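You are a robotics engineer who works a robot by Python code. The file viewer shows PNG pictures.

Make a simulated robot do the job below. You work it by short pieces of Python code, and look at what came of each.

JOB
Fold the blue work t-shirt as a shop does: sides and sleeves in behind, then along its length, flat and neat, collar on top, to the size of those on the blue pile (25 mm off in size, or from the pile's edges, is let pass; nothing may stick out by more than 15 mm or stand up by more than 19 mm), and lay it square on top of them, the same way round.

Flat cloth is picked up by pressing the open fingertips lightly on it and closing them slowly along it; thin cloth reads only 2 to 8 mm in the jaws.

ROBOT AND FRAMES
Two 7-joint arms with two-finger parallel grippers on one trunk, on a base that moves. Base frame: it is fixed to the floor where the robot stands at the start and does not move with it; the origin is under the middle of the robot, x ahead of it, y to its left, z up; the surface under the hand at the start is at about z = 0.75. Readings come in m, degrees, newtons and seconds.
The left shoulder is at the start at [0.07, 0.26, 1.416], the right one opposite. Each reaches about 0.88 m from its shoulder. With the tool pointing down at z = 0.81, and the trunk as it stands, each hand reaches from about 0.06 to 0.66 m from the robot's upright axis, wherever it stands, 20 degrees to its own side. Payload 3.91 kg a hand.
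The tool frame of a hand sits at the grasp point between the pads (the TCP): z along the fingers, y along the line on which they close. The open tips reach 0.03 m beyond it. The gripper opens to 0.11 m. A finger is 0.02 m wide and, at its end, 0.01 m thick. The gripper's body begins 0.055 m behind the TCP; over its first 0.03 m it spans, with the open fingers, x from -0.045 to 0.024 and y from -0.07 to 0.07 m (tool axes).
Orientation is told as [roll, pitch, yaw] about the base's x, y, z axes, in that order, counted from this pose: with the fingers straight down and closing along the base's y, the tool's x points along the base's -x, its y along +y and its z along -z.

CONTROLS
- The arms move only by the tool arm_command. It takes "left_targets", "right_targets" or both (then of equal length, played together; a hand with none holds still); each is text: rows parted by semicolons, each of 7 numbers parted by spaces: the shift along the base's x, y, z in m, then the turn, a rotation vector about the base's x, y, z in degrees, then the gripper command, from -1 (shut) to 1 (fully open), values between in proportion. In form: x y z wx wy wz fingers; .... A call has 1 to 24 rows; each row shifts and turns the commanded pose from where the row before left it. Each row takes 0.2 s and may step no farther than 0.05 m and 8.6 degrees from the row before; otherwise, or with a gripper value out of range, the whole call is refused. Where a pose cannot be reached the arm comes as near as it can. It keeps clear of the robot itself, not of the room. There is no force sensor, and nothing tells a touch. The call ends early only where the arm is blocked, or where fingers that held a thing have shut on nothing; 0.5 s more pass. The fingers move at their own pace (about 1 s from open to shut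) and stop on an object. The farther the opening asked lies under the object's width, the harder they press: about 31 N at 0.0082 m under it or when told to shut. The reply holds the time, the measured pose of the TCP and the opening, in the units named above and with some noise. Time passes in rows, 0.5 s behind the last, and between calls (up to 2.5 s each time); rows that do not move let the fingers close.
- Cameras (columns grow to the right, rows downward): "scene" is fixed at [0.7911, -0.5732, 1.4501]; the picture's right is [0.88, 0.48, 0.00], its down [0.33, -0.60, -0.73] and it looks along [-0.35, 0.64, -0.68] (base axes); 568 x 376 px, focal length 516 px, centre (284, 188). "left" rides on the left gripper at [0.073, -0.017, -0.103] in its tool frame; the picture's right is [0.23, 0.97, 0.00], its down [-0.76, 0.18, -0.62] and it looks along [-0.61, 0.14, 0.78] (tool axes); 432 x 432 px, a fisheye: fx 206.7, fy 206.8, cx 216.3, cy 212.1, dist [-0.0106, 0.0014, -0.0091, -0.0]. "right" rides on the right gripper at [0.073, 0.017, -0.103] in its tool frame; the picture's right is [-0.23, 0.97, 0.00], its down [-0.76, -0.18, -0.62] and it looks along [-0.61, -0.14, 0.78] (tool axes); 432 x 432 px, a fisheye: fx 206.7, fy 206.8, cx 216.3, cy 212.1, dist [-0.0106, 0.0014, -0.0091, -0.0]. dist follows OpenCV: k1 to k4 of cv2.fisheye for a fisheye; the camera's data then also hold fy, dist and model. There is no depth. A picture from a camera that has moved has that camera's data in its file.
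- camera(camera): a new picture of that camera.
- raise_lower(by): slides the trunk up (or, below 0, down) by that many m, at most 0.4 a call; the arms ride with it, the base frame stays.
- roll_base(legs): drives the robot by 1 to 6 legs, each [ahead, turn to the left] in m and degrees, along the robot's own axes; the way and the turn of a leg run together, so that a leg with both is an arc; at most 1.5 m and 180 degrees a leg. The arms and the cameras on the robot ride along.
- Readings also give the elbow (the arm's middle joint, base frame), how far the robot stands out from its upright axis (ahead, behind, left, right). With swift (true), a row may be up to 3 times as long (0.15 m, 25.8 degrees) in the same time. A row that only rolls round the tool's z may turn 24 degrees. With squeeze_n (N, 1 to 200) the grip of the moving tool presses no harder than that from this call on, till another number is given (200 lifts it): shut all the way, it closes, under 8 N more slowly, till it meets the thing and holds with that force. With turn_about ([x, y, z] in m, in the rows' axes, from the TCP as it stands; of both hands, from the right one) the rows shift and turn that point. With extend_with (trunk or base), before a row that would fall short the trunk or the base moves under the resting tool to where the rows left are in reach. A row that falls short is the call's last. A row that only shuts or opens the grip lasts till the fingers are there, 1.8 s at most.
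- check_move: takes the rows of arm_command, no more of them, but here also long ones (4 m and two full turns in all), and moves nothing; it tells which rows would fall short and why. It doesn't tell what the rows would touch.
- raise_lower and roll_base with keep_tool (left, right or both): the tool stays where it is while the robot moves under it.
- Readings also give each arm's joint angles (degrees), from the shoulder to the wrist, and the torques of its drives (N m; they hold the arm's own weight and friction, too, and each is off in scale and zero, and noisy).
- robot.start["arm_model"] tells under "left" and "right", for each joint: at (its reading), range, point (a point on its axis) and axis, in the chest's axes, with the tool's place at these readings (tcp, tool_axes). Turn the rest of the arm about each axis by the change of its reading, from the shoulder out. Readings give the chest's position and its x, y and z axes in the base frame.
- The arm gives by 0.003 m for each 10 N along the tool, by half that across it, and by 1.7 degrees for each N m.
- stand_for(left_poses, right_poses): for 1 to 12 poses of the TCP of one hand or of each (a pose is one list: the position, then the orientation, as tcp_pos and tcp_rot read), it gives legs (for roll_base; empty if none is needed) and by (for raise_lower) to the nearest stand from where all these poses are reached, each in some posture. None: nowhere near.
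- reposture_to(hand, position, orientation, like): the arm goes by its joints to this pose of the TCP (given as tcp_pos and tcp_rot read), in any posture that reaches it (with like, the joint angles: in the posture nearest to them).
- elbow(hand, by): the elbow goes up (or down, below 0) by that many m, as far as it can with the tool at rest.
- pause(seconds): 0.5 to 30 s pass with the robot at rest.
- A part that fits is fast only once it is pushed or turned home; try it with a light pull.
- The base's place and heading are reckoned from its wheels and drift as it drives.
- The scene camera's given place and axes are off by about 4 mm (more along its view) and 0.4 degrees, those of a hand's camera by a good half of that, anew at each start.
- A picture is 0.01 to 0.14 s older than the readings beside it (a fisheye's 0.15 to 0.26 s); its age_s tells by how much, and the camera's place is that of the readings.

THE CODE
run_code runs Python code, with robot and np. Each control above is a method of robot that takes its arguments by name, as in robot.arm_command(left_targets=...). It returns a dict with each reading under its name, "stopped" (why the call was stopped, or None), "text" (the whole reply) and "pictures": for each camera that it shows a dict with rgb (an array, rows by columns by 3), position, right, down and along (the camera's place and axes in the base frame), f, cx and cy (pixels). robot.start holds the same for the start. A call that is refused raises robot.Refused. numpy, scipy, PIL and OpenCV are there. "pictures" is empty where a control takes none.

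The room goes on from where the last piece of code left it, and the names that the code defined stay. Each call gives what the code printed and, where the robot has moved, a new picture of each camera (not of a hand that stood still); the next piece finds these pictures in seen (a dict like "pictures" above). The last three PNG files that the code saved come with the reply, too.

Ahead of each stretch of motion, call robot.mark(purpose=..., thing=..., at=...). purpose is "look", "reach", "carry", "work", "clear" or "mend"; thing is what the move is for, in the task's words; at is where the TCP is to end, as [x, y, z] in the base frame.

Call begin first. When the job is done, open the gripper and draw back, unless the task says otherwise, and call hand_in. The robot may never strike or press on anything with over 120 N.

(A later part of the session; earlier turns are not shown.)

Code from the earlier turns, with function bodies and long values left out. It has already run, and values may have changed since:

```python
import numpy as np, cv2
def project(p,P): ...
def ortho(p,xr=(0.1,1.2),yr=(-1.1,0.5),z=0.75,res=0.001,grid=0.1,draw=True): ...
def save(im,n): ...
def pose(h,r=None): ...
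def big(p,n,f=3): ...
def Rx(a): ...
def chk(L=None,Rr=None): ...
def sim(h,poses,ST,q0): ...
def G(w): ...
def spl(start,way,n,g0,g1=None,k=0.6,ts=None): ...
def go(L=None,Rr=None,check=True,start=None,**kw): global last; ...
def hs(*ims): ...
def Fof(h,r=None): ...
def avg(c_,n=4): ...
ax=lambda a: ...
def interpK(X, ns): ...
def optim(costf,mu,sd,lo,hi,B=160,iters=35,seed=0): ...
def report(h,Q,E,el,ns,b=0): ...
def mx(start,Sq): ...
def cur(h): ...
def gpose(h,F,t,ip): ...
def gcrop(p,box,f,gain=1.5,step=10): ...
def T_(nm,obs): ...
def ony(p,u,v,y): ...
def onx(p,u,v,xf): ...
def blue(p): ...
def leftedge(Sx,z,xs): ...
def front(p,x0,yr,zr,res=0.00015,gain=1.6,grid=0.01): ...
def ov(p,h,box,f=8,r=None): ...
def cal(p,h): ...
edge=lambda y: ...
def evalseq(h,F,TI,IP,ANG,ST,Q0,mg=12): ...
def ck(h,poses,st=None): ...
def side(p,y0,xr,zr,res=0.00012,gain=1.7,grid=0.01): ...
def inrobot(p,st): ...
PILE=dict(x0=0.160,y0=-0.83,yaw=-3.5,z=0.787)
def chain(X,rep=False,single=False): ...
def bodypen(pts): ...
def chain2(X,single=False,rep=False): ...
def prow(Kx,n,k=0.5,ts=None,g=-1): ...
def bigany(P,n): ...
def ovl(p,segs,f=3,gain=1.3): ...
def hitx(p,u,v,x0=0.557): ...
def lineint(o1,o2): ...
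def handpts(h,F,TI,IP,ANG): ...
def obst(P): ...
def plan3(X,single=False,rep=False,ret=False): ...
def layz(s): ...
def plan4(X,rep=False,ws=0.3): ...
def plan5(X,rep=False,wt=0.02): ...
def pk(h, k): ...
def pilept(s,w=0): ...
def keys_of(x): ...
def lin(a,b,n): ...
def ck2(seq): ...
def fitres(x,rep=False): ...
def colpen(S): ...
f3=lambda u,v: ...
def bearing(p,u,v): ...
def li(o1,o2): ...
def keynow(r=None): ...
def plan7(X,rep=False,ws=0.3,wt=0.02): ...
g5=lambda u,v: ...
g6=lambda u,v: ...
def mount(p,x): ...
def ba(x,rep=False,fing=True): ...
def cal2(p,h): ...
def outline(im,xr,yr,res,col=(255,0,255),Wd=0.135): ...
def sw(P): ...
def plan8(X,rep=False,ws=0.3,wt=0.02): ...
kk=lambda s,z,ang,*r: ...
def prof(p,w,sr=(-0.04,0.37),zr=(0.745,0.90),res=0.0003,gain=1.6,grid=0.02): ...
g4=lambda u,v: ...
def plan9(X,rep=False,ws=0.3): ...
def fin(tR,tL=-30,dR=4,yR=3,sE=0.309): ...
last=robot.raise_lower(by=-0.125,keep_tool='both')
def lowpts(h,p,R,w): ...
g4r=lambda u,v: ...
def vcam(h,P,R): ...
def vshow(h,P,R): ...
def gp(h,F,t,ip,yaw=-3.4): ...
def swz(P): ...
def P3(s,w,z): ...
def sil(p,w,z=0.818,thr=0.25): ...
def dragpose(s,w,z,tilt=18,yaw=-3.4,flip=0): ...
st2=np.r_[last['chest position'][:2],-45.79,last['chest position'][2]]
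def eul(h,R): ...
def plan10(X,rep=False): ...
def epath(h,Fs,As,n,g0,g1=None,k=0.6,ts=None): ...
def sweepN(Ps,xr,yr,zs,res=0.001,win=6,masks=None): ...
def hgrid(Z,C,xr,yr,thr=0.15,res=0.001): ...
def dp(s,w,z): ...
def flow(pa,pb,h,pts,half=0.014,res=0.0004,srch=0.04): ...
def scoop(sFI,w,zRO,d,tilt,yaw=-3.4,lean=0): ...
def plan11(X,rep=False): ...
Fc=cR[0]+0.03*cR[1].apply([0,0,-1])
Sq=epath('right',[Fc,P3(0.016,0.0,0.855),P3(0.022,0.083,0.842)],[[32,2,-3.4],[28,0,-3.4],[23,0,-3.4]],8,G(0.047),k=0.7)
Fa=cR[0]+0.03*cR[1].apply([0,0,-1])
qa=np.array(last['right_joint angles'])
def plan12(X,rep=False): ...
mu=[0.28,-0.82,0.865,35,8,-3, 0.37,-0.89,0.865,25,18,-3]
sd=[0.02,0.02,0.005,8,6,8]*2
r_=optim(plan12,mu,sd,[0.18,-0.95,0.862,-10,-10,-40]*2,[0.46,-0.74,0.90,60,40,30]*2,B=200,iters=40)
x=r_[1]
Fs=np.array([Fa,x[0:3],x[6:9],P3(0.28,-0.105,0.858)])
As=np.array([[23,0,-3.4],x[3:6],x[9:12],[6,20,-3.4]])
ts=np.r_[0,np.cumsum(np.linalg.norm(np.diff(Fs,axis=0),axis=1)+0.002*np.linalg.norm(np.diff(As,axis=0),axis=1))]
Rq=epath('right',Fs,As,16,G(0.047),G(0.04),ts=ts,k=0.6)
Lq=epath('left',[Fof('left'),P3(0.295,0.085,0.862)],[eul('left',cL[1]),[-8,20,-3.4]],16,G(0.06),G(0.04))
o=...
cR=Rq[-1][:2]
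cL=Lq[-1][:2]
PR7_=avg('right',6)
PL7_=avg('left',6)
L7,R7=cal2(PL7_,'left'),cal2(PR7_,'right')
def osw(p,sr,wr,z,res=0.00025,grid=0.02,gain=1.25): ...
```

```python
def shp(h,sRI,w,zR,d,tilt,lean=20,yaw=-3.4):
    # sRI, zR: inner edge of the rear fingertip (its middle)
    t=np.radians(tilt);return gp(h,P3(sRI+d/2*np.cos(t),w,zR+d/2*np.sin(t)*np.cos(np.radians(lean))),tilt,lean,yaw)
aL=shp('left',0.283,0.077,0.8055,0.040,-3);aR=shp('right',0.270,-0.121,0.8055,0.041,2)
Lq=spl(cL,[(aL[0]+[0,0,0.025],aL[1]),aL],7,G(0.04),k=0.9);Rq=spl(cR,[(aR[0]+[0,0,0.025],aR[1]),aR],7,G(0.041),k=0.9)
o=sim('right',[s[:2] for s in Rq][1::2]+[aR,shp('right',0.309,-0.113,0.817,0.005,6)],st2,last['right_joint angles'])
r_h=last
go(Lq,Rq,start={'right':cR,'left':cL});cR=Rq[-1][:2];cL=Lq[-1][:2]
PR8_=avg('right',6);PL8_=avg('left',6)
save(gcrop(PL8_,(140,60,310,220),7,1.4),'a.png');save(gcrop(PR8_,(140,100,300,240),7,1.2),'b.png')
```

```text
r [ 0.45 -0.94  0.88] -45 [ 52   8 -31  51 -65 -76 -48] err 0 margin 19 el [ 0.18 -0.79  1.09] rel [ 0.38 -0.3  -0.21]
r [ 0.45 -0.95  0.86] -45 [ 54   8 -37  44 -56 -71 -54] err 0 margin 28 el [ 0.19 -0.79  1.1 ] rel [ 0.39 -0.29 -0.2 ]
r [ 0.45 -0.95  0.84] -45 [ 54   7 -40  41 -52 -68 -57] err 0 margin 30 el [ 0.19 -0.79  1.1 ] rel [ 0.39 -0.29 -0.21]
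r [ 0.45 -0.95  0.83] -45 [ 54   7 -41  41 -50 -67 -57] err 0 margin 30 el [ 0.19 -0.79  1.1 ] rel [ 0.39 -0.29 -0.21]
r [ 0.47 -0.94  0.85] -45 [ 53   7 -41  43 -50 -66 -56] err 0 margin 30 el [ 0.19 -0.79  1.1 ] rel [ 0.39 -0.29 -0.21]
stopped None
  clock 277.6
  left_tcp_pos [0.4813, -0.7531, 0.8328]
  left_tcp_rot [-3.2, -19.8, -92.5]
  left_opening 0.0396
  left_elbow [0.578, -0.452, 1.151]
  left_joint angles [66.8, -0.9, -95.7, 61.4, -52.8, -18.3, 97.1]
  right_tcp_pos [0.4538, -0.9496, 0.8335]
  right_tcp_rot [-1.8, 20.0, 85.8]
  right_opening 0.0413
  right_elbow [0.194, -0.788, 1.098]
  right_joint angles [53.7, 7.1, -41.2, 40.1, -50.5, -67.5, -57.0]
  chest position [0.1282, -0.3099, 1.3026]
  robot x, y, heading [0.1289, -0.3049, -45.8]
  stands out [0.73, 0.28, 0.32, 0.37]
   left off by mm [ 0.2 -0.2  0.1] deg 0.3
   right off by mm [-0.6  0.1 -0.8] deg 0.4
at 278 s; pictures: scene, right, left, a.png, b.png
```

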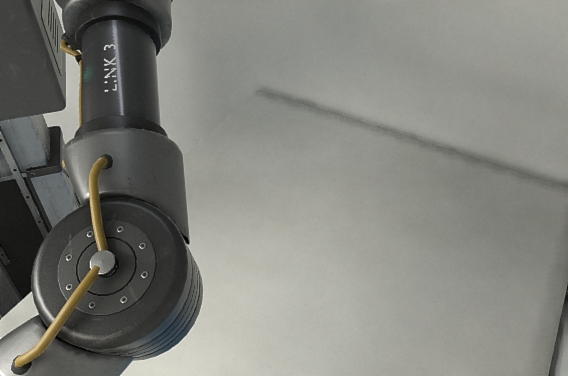

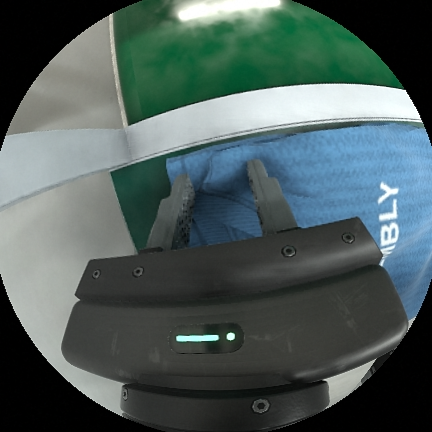

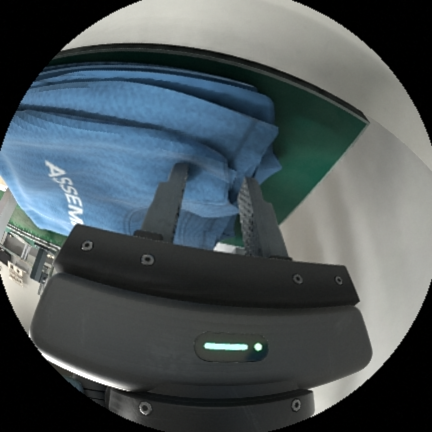

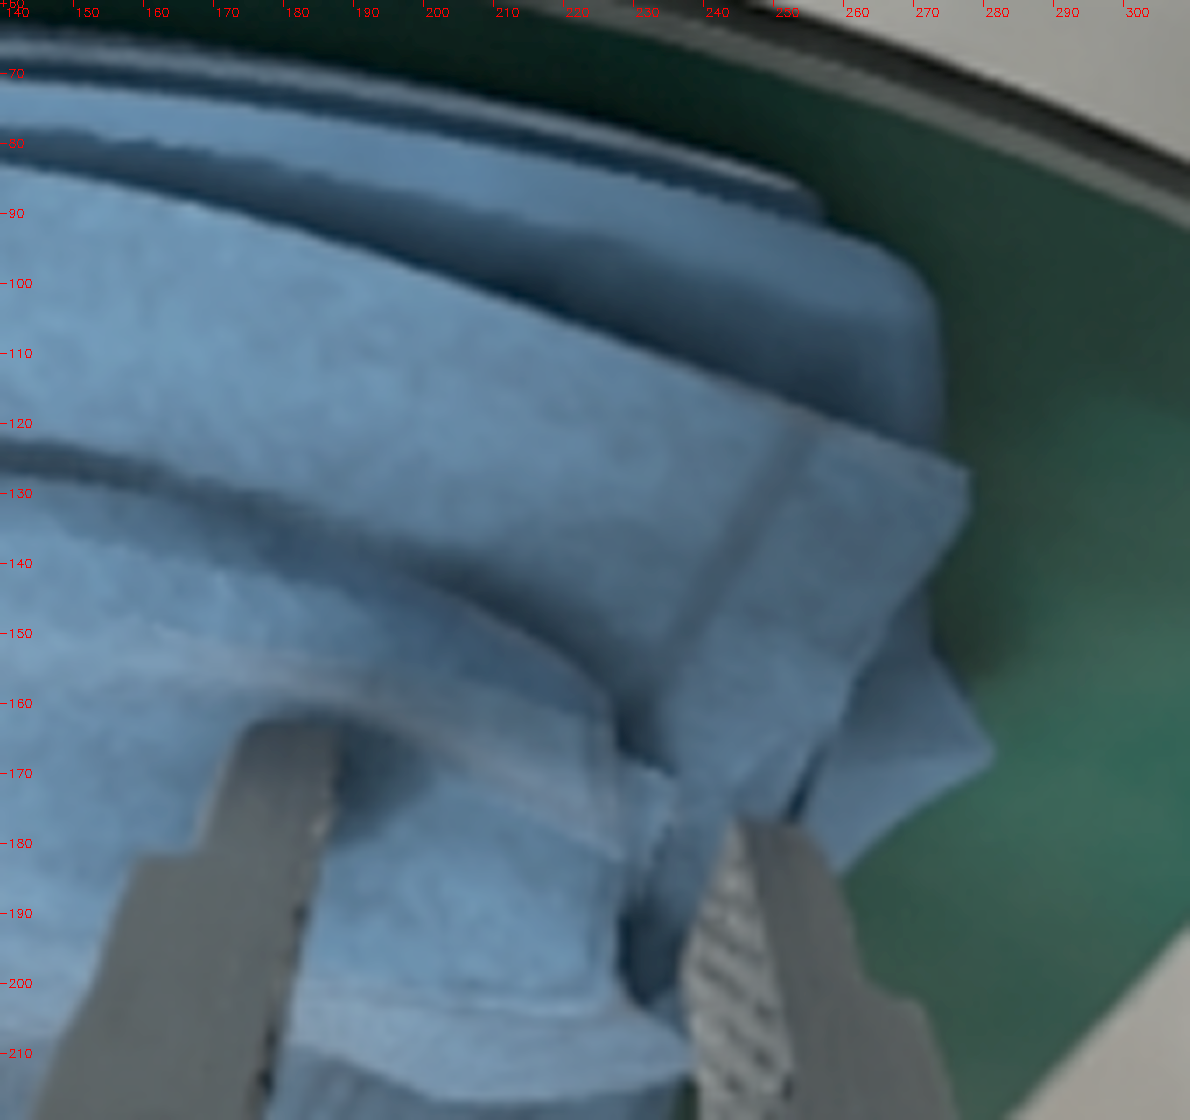

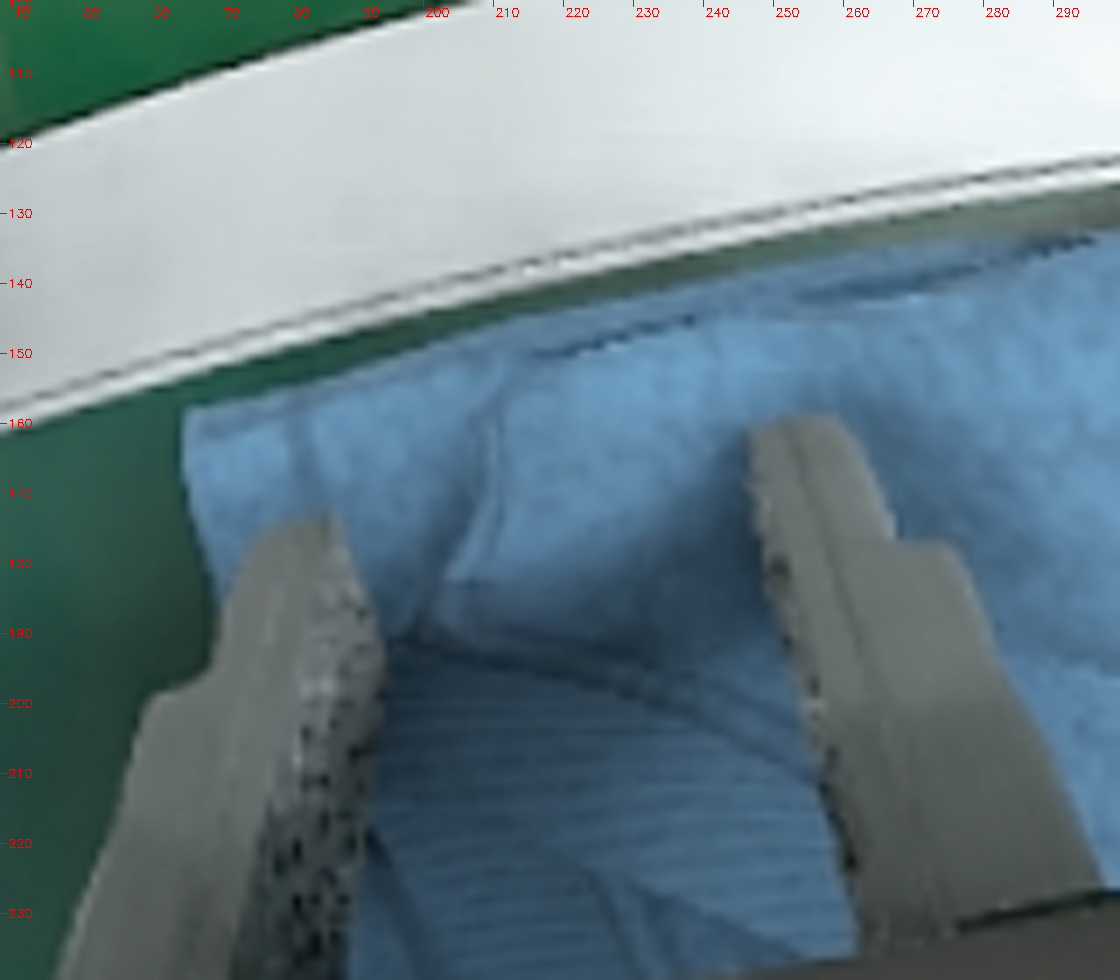

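```python
ds=[0.040,0.036,0.032,0.028,0.024,0.020,0.0165,0.013,0.007,0.005,0.005]
Lq=[(*shp('left',0.283+0.008*(0.04-d)/0.035,0.077,0.8035,d,-3),G(d) if d>0.012 else -1) for d in ds]
Rq=[(*shp('right',0.270+0.008*(0.04-d)/0.035,-0.121,0.8035,d,2),G(d) if d>0.012 else -1) for d in ds]
Rq[0]=(*Rq[0][:2],G(0.041))
robot.mark(purpose='mend',thing='pinch the shoulders of the blue work t-shirt',at=[float(v) for v in Rq[-1][0].round(3)])
go(Lq,Rq,start={'right':cR,'left':cL});cR=Rq[-1][:2];cL=Lq[-1][:2]
PR9_=avg('right',6);PL9_=avg('left',6)
save(gcrop(PL9_,(140,60,310,220),7,1.4),'a.png');save(gcrop(PR9_,(140,100,300,240),7,1.2),'b.png')
save(hs(osw(cal2(PL9_,'left'),(0.16,0.37),(-0.02,0.17),0.80),osw(cal2(PR9_,'right'),(0.16,0.37),(-0.17,0.02),0.80)),'c.png')
```

```text
stopped None
  clock 280.5
  left_tcp_pos [0.4724, -0.7515, 0.8321]
  left_tcp_rot [-3.2, -19.7, -92.4]
  left_opening 0.004
  left_elbow [0.576, -0.453, 1.149]
  left_joint angles [66.4, -1.2, -95.5, 62.4, -53.2, -19.5, 98.0]
  right_tcp_pos [0.4442, -0.9489, 0.8312]
  right_tcp_rot [-1.9, 20.1, 86.1]
  right_opening 0.005
  right_elbow [0.182, -0.791, 1.09]
  right_joint angles [52.2, 8.6, -40.6, 43.4, -52.5, -68.3, -55.4]
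  chest position [0.1282, -0.3099, 1.3026]
  robot x, y, heading [0.1289, -0.3049, -45.8]
  stands out [0.72, 0.28, 0.32, 0.38]
   left off by mm [0.8 0.9 0.6] deg 0.3
   right off by mm [-0.3  0.2 -0.6] deg 0.3
at 281 s; pictures: scene, right, left, a.png, b.png, c.png
```

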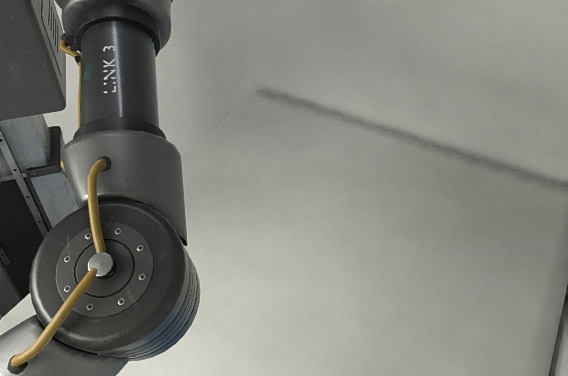

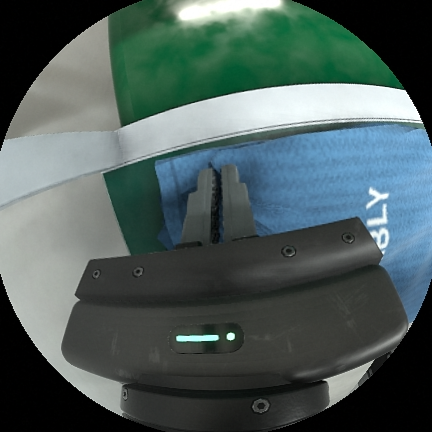

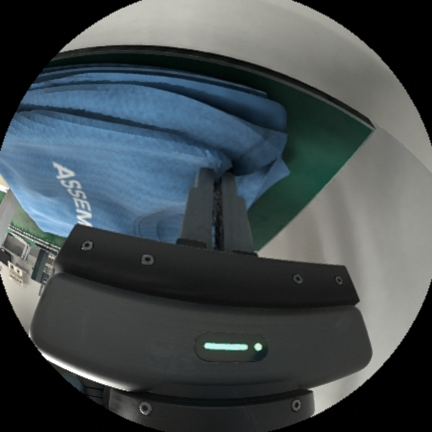

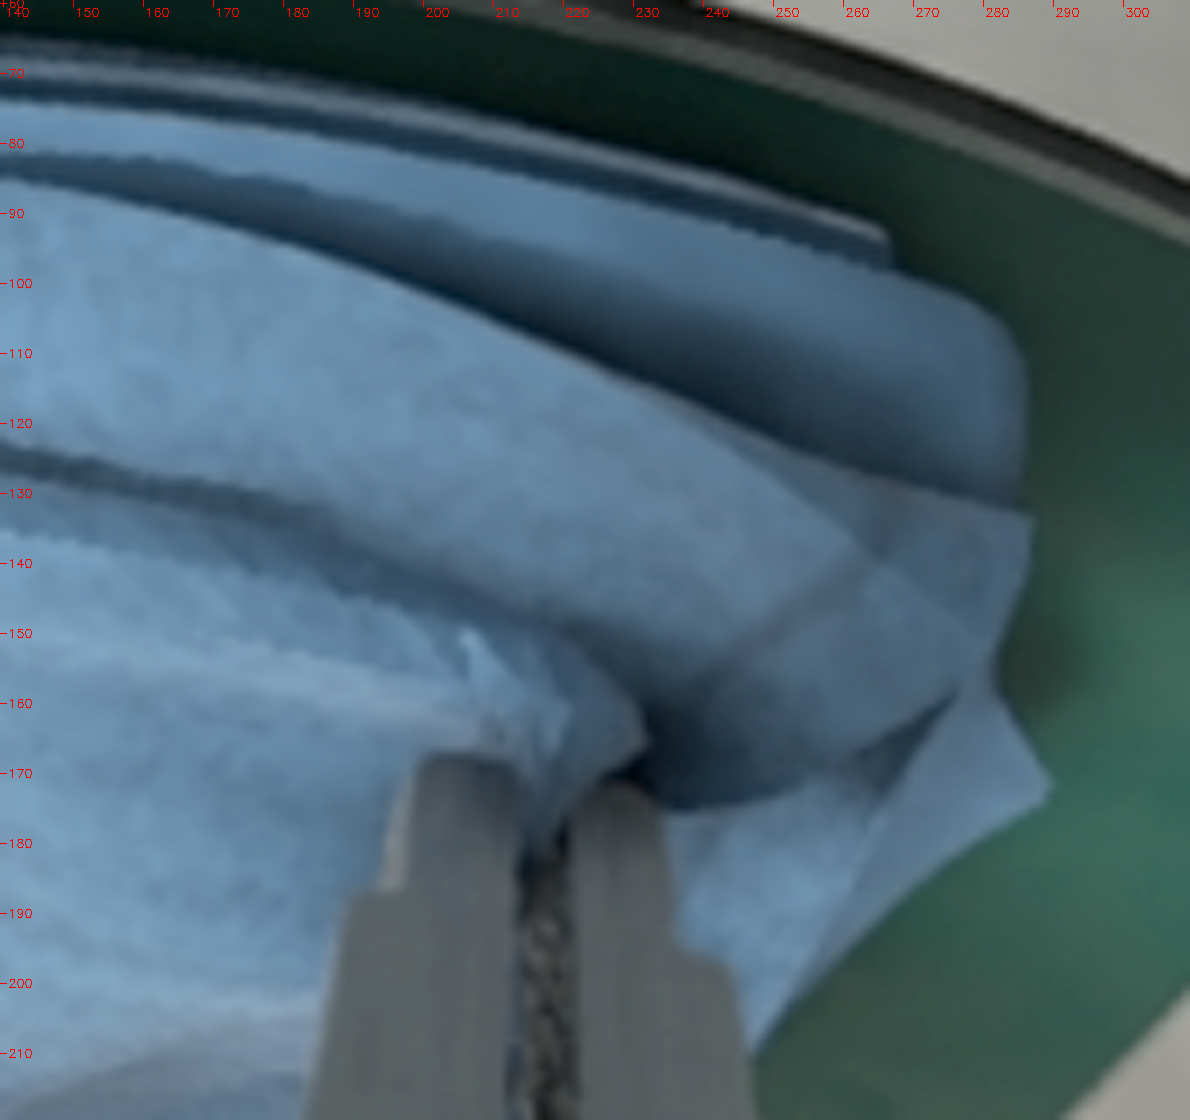

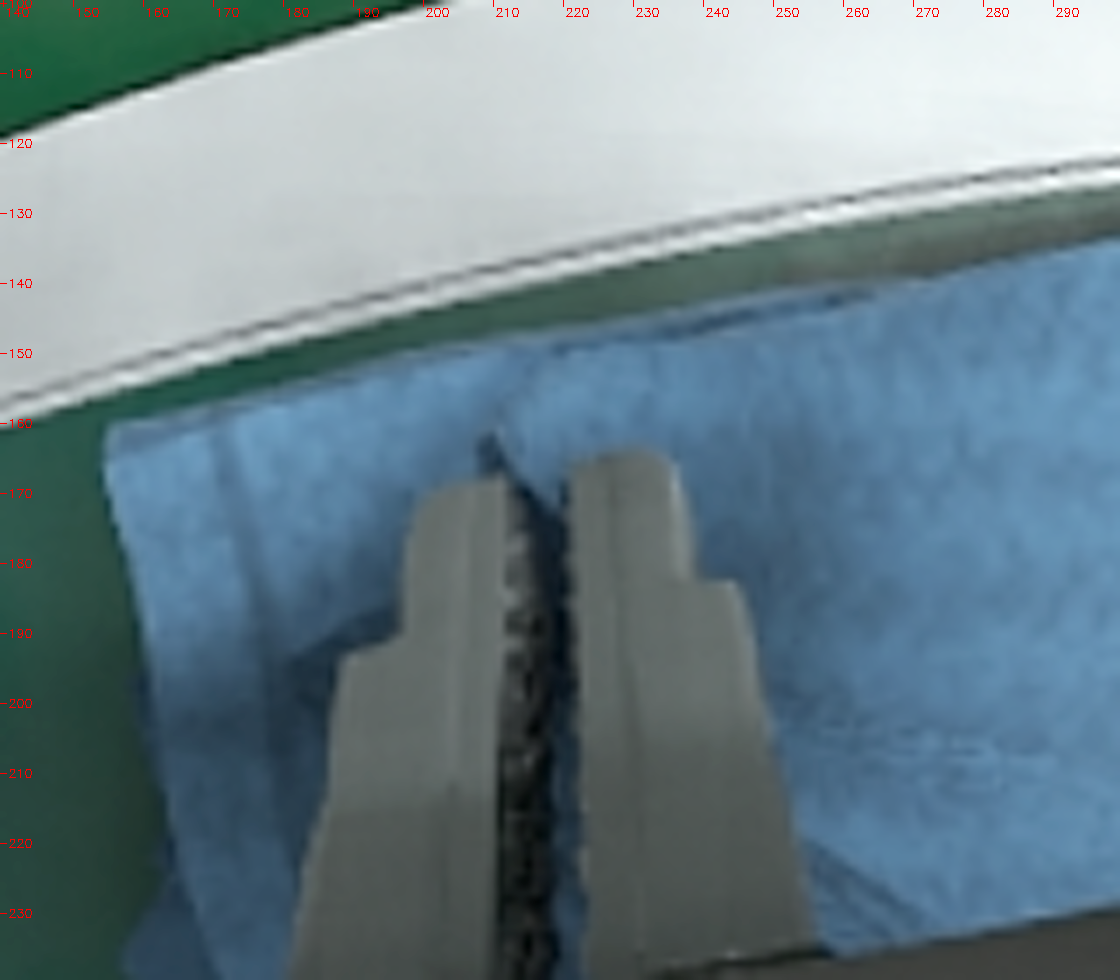

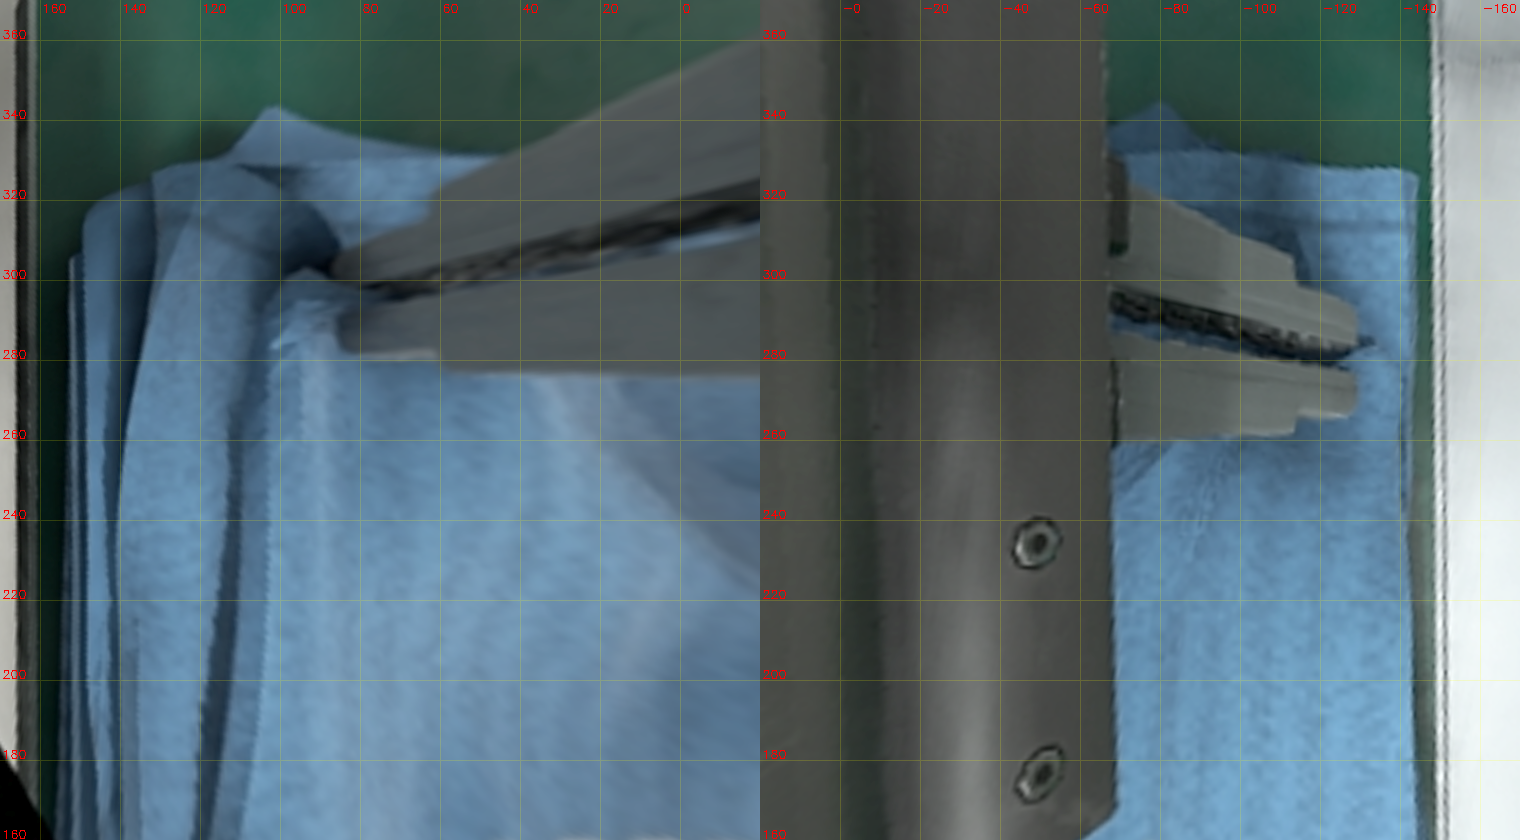

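```python
Lq=spl(cL,[shp('left',0.292,0.079,0.8215,0.005,-5)],4,-1);Rq=spl(cR,[shp('right',0.280,-0.120,0.8215,0.005,2)],4,-1)
robot.mark(purpose='mend',thing='draw the top half of the blue work t-shirt forward over the hem',at=[float(v) for v in shp('right',0.305,-0.113,0.808,0.005,2)[0].round(3)])
go(Lq,Rq,start={'right':cR,'left':cL});cR=Rq[-1][:2];cL=Lq[-1][:2]
PRa_=avg('right',6);PLa_=avg('left',6)
save(gcrop(PLa_,(140,60,310,220),7,1.4),'a.png');save(gcrop(PRa_,(140,100,300,240),7,1.2),'b.png')
save(hs(osw(cal2(PLa_,'left'),(0.16,0.37),(-0.02,0.17),0.80),osw(cal2(PRa_,'right'),(0.16,0.37),(-0.17,0.02),0.80)),'c.png')
```

```text
stopped None
  clock 281.8
  left_tcp_pos [0.4738, -0.75, 0.8496]
  left_tcp_rot [-5.0, -19.8, -91.9]
  left_opening 0.0026
  left_elbow [0.586, -0.449, 1.156]
  left_joint angles [67.5, 0.2, -93.6, 65.0, -55.3, -18.5, 99.4]
  right_tcp_pos [0.446, -0.9481, 0.8484]
  right_tcp_rot [-1.9, 20.0, 86.1]
  right_opening 0.0023
  right_elbow [0.183, -0.792, 1.093]
  right_joint angles [52.6, 8.4, -37.8, 45.3, -56.7, -71.2, -53.2]
  chest position [0.1281, -0.3101, 1.3026]
  robot x, y, heading [0.1289, -0.3049, -45.8]
  stands out [0.72, 0.28, 0.32, 0.38]
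   left off by mm [0.1 0.5 0.2] deg 0.4
   right off by mm [-0.5  0.1 -1.4] deg 0.3
at 282 s; pictures: scene, right, left, a.png, b.png, c.png
```

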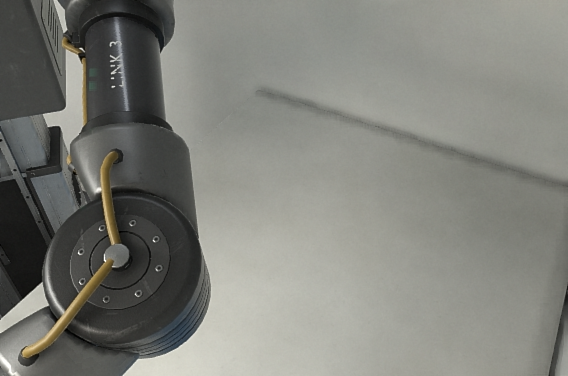

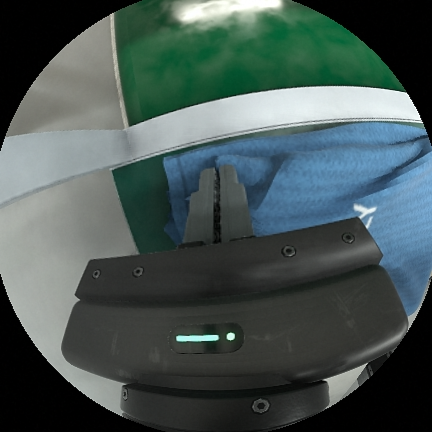

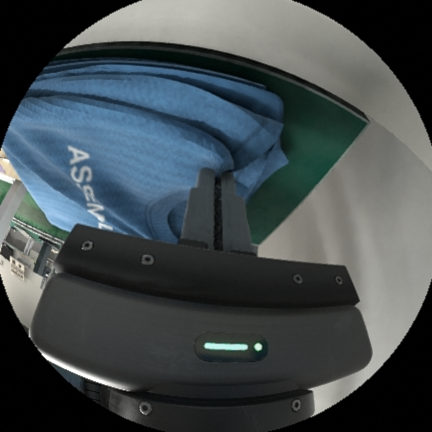

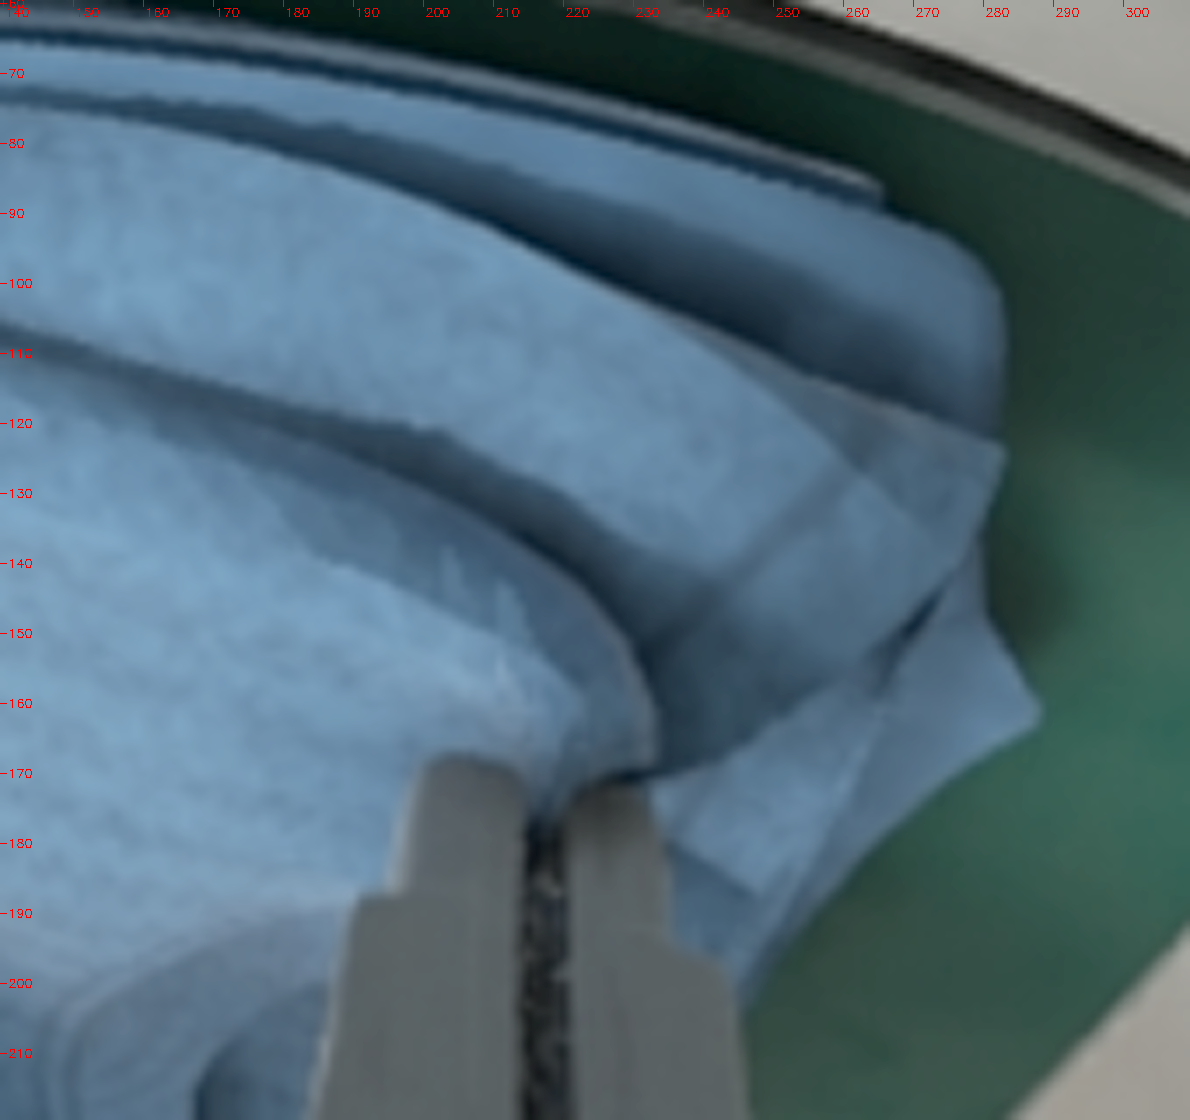

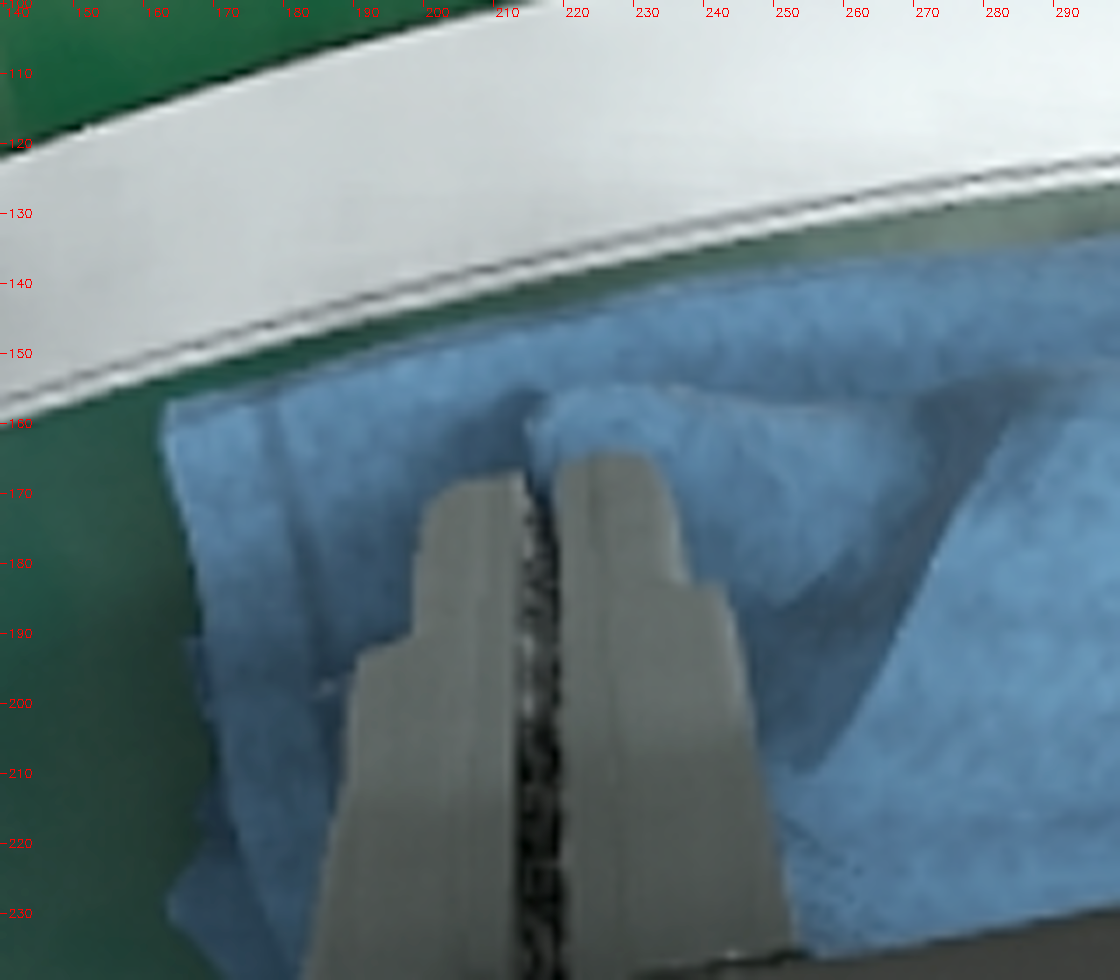

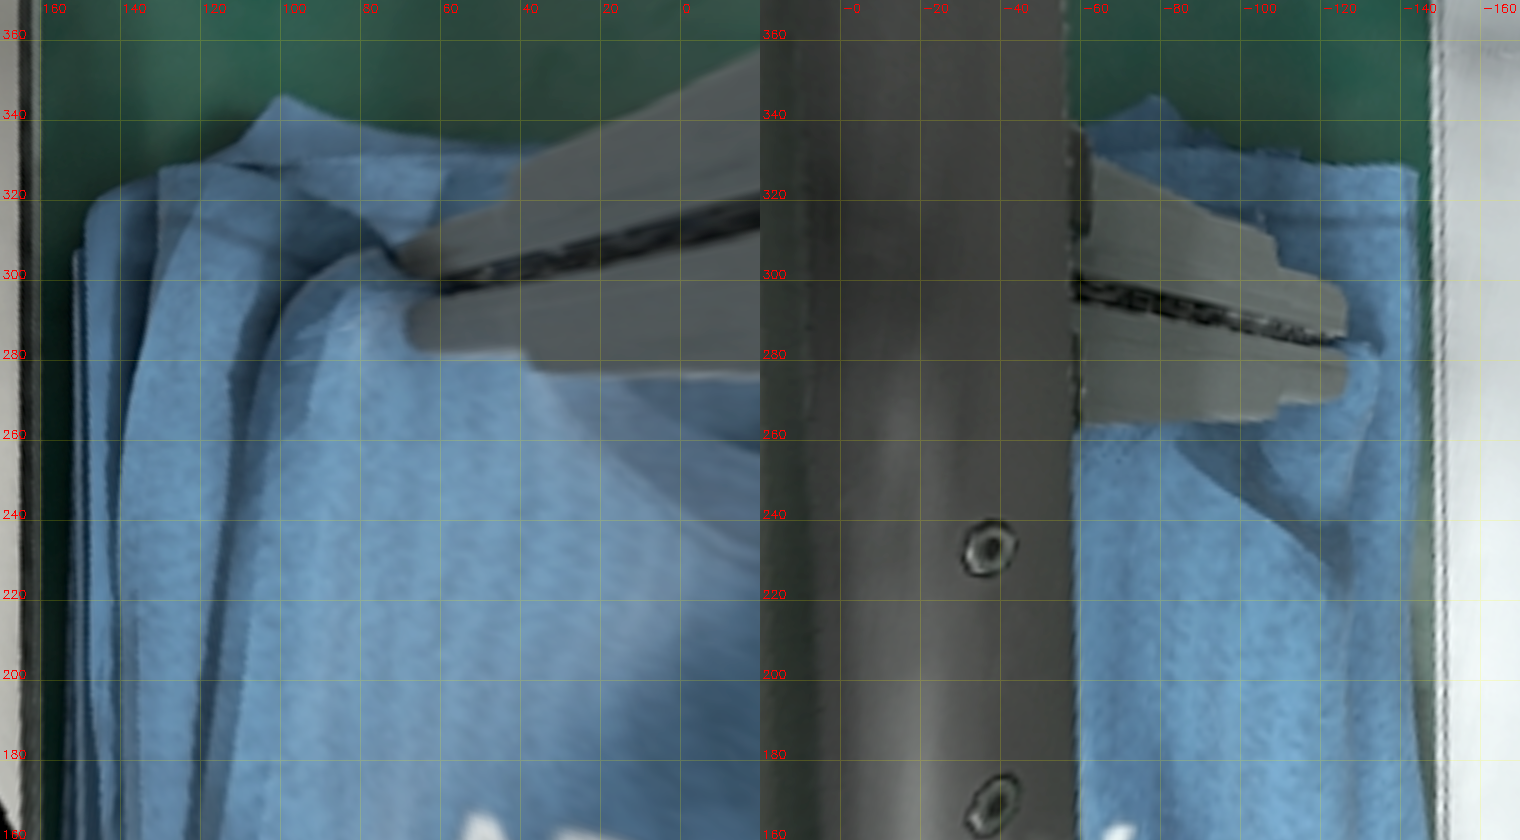

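```python
import inspect
pl=avg('left',4);pr=avg('right',4);ps=avg('scene',4)
big(pl,'l.png',2);big(pr,'r.png',2);big(ps,'s.png',2)
```

```text
at 282 s; pictures: l.png, r.png, s.png
```

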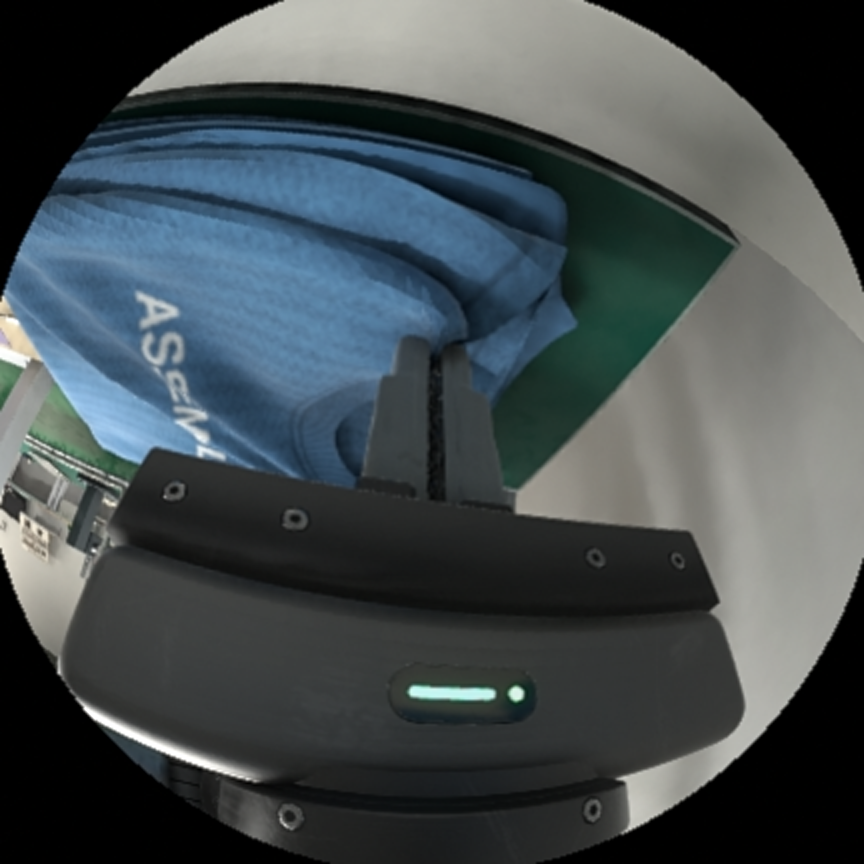

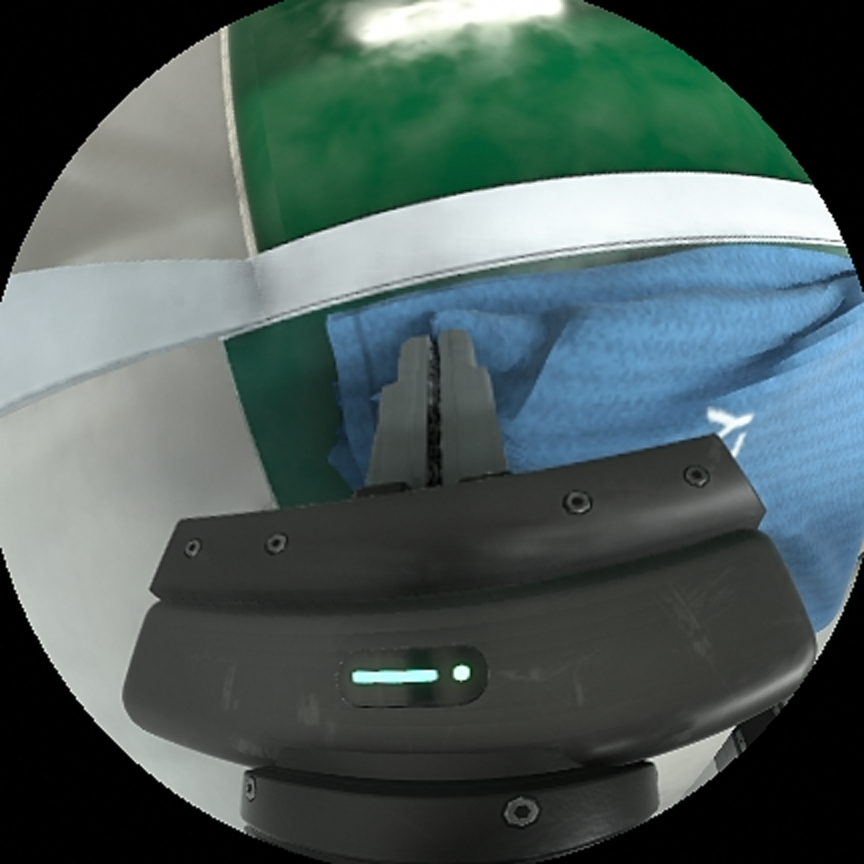

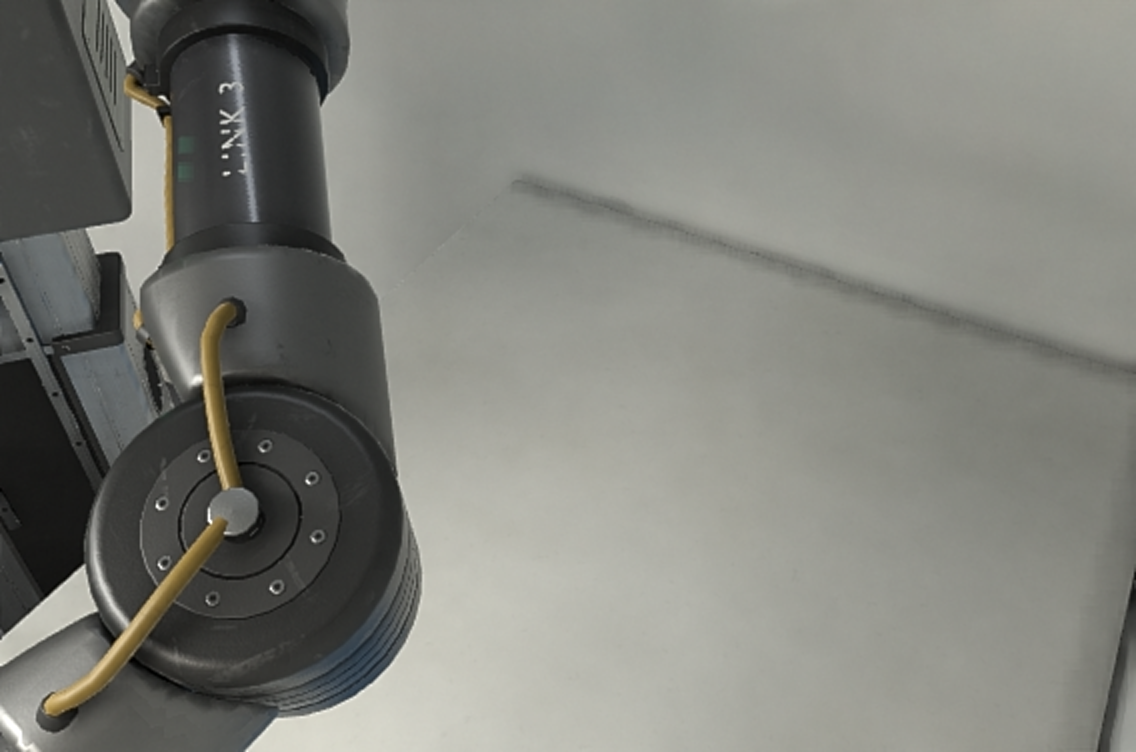

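```python
save(osw(cal2(pl,'left'),(0.12,0.38),(-0.02,0.18),0.805,res=0.0003),'l.png')
save(osw(cal2(pr,'right'),(0.12,0.38),(-0.2,0.0),0.805,res=0.0003),'r.png')
print(swz(Fof('left')),swz(Fof('right')))
tL=shp('left',0.308,0.092,0.816,0.005,-5);tR=shp('right',0.302,-0.114,0.816,0.005,4)
print(chk([tL],[tR])['text'])
o=sim('right',[cR,tR,shp('right',0.31,-0.113,0.81,0.005,5)],st2,np.array(last['right_joint angles']))
o=sim('left',[cL,tL],st2,np.array(last['left_joint angles']))
```

```text
[0.2946     0.0796     0.82148099] [ 0.2819     -0.1199      0.82022472]
every row is in reach
r [ 0.45 -0.95  0.85] -45 [ 53   8 -38  45 -57 -71 -53] err 0 margin 27 el [ 0.18 -0.79  1.09] rel [ 0.38 -0.3  -0.21]
r [ 0.47 -0.94  0.84] -45 [ 54   7 -41  42 -51 -68 -56] err 0 margin 30 el [ 0.2  -0.79  1.1 ] rel [ 0.39 -0.28 -0.2 ]
r [ 0.48 -0.94  0.84] -45 [ 54   6 -42  40 -48 -65 -57] err 0 margin 29 el [ 0.2  -0.78  1.1 ] rel [ 0.39 -0.28 -0.2 ]
l [ 0.47 -0.75  0.85] -45 [ 67   0 -93  65 -55 -18  99] err 0 margin 23 el [ 0.59 -0.45  1.16] rel [ 0.42  0.23 -0.15]
l [ 0.49 -0.74  0.84] -45 [ 67   3 -94  66 -54 -18  98] err 0 margin 26 el [ 0.6  -0.44  1.15] rel [ 0.42  0.25 -0.15]
at 282 s; pictures: scene, l.png, r.png
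```

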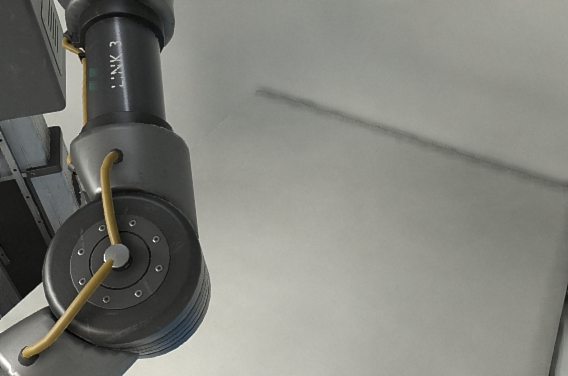

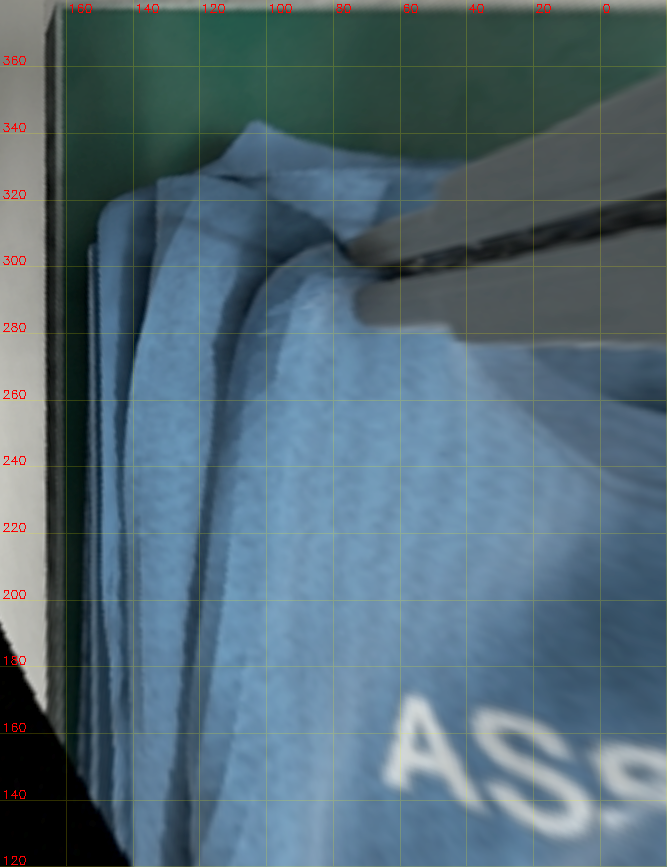

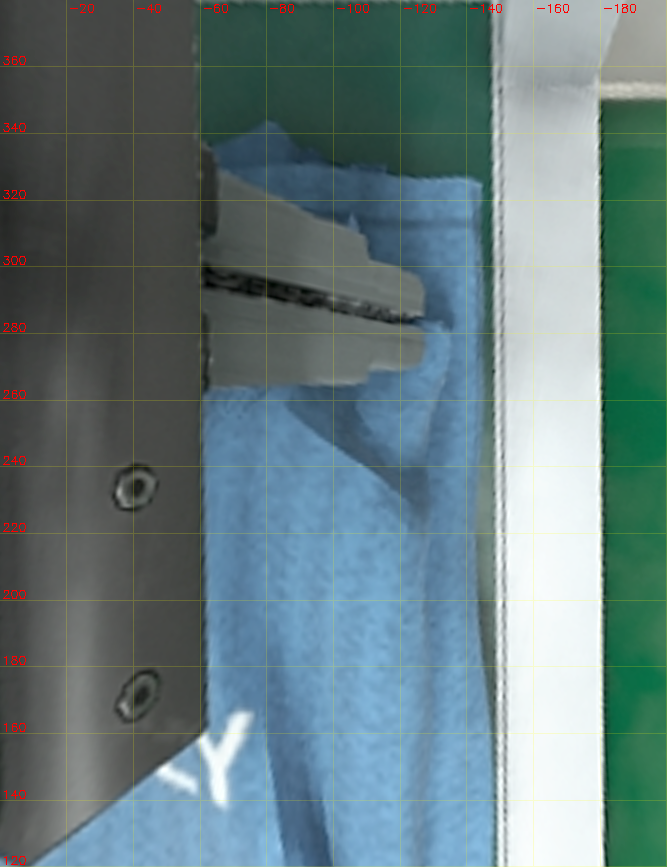

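```python
tL=shp('left',0.308,0.091,0.8165,0.005,-5);tR=shp('right',0.303,-0.115,0.816,0.005,4)
robot.mark(purpose='mend',thing='blue work t-shirt (draw the collar half level with the hem)',at=list(map(float,tL[0])))
SL=spl(cL,[tL],7,-1);SR=spl(cR,[tR],7,-1)
print(mx(cL,SL),mx(cR,SR))
r=go(SL,SR,start={'left':cL,'right':cR})
cL,cR=tL,tR
pl2=avg('left',4);pr2=avg('right',4)
save(hs(osw(cal2(pl2,'left'),(0.10,0.38),(-0.02,0.18),0.805,res=0.0003),osw(cal2(pr2,'right'),(0.10,0.38),(-0.2,0.0),0.805,res=0.0003)),'o.png')
big(pl2,'l.png',2);big(pr2,'r.png',2)
```

```text
(np.float64(0.004), np.float64(0.0)) (np.float64(0.004), np.float64(0.4))
stopped None
  clock 284.0
  left_tcp_pos [0.49, -0.7387, 0.8445]
  left_tcp_rot [-5.0, -19.9, -91.9]
  left_opening 0.0026
  left_elbow [0.598, -0.437, 1.153]
  left_joint angles [67.0, 2.9, -93.5, 66.5, -54.6, -18.4, 98.0]
  right_tcp_pos [0.4683, -0.9438, 0.8435]
  right_tcp_rot [-4.0, 19.9, 85.3]
  right_opening 0.0023
  right_elbow [0.197, -0.786, 1.099]
  right_joint angles [54.0, 6.5, -40.9, 41.3, -50.6, -67.2, -56.0]
  chest position [0.1281, -0.3099, 1.3026]
  robot x, y, heading [0.1289, -0.3049, -45.8]
  stands out [0.73, 0.28, 0.32, 0.36]
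   left off by mm [-0.4  0.8  0.1] deg 0.4
   right off by mm [-0.5  0.8 -0.8] deg 0.3
at 285 s; pictures: scene, right, left, o.png, l.png, r.png
```

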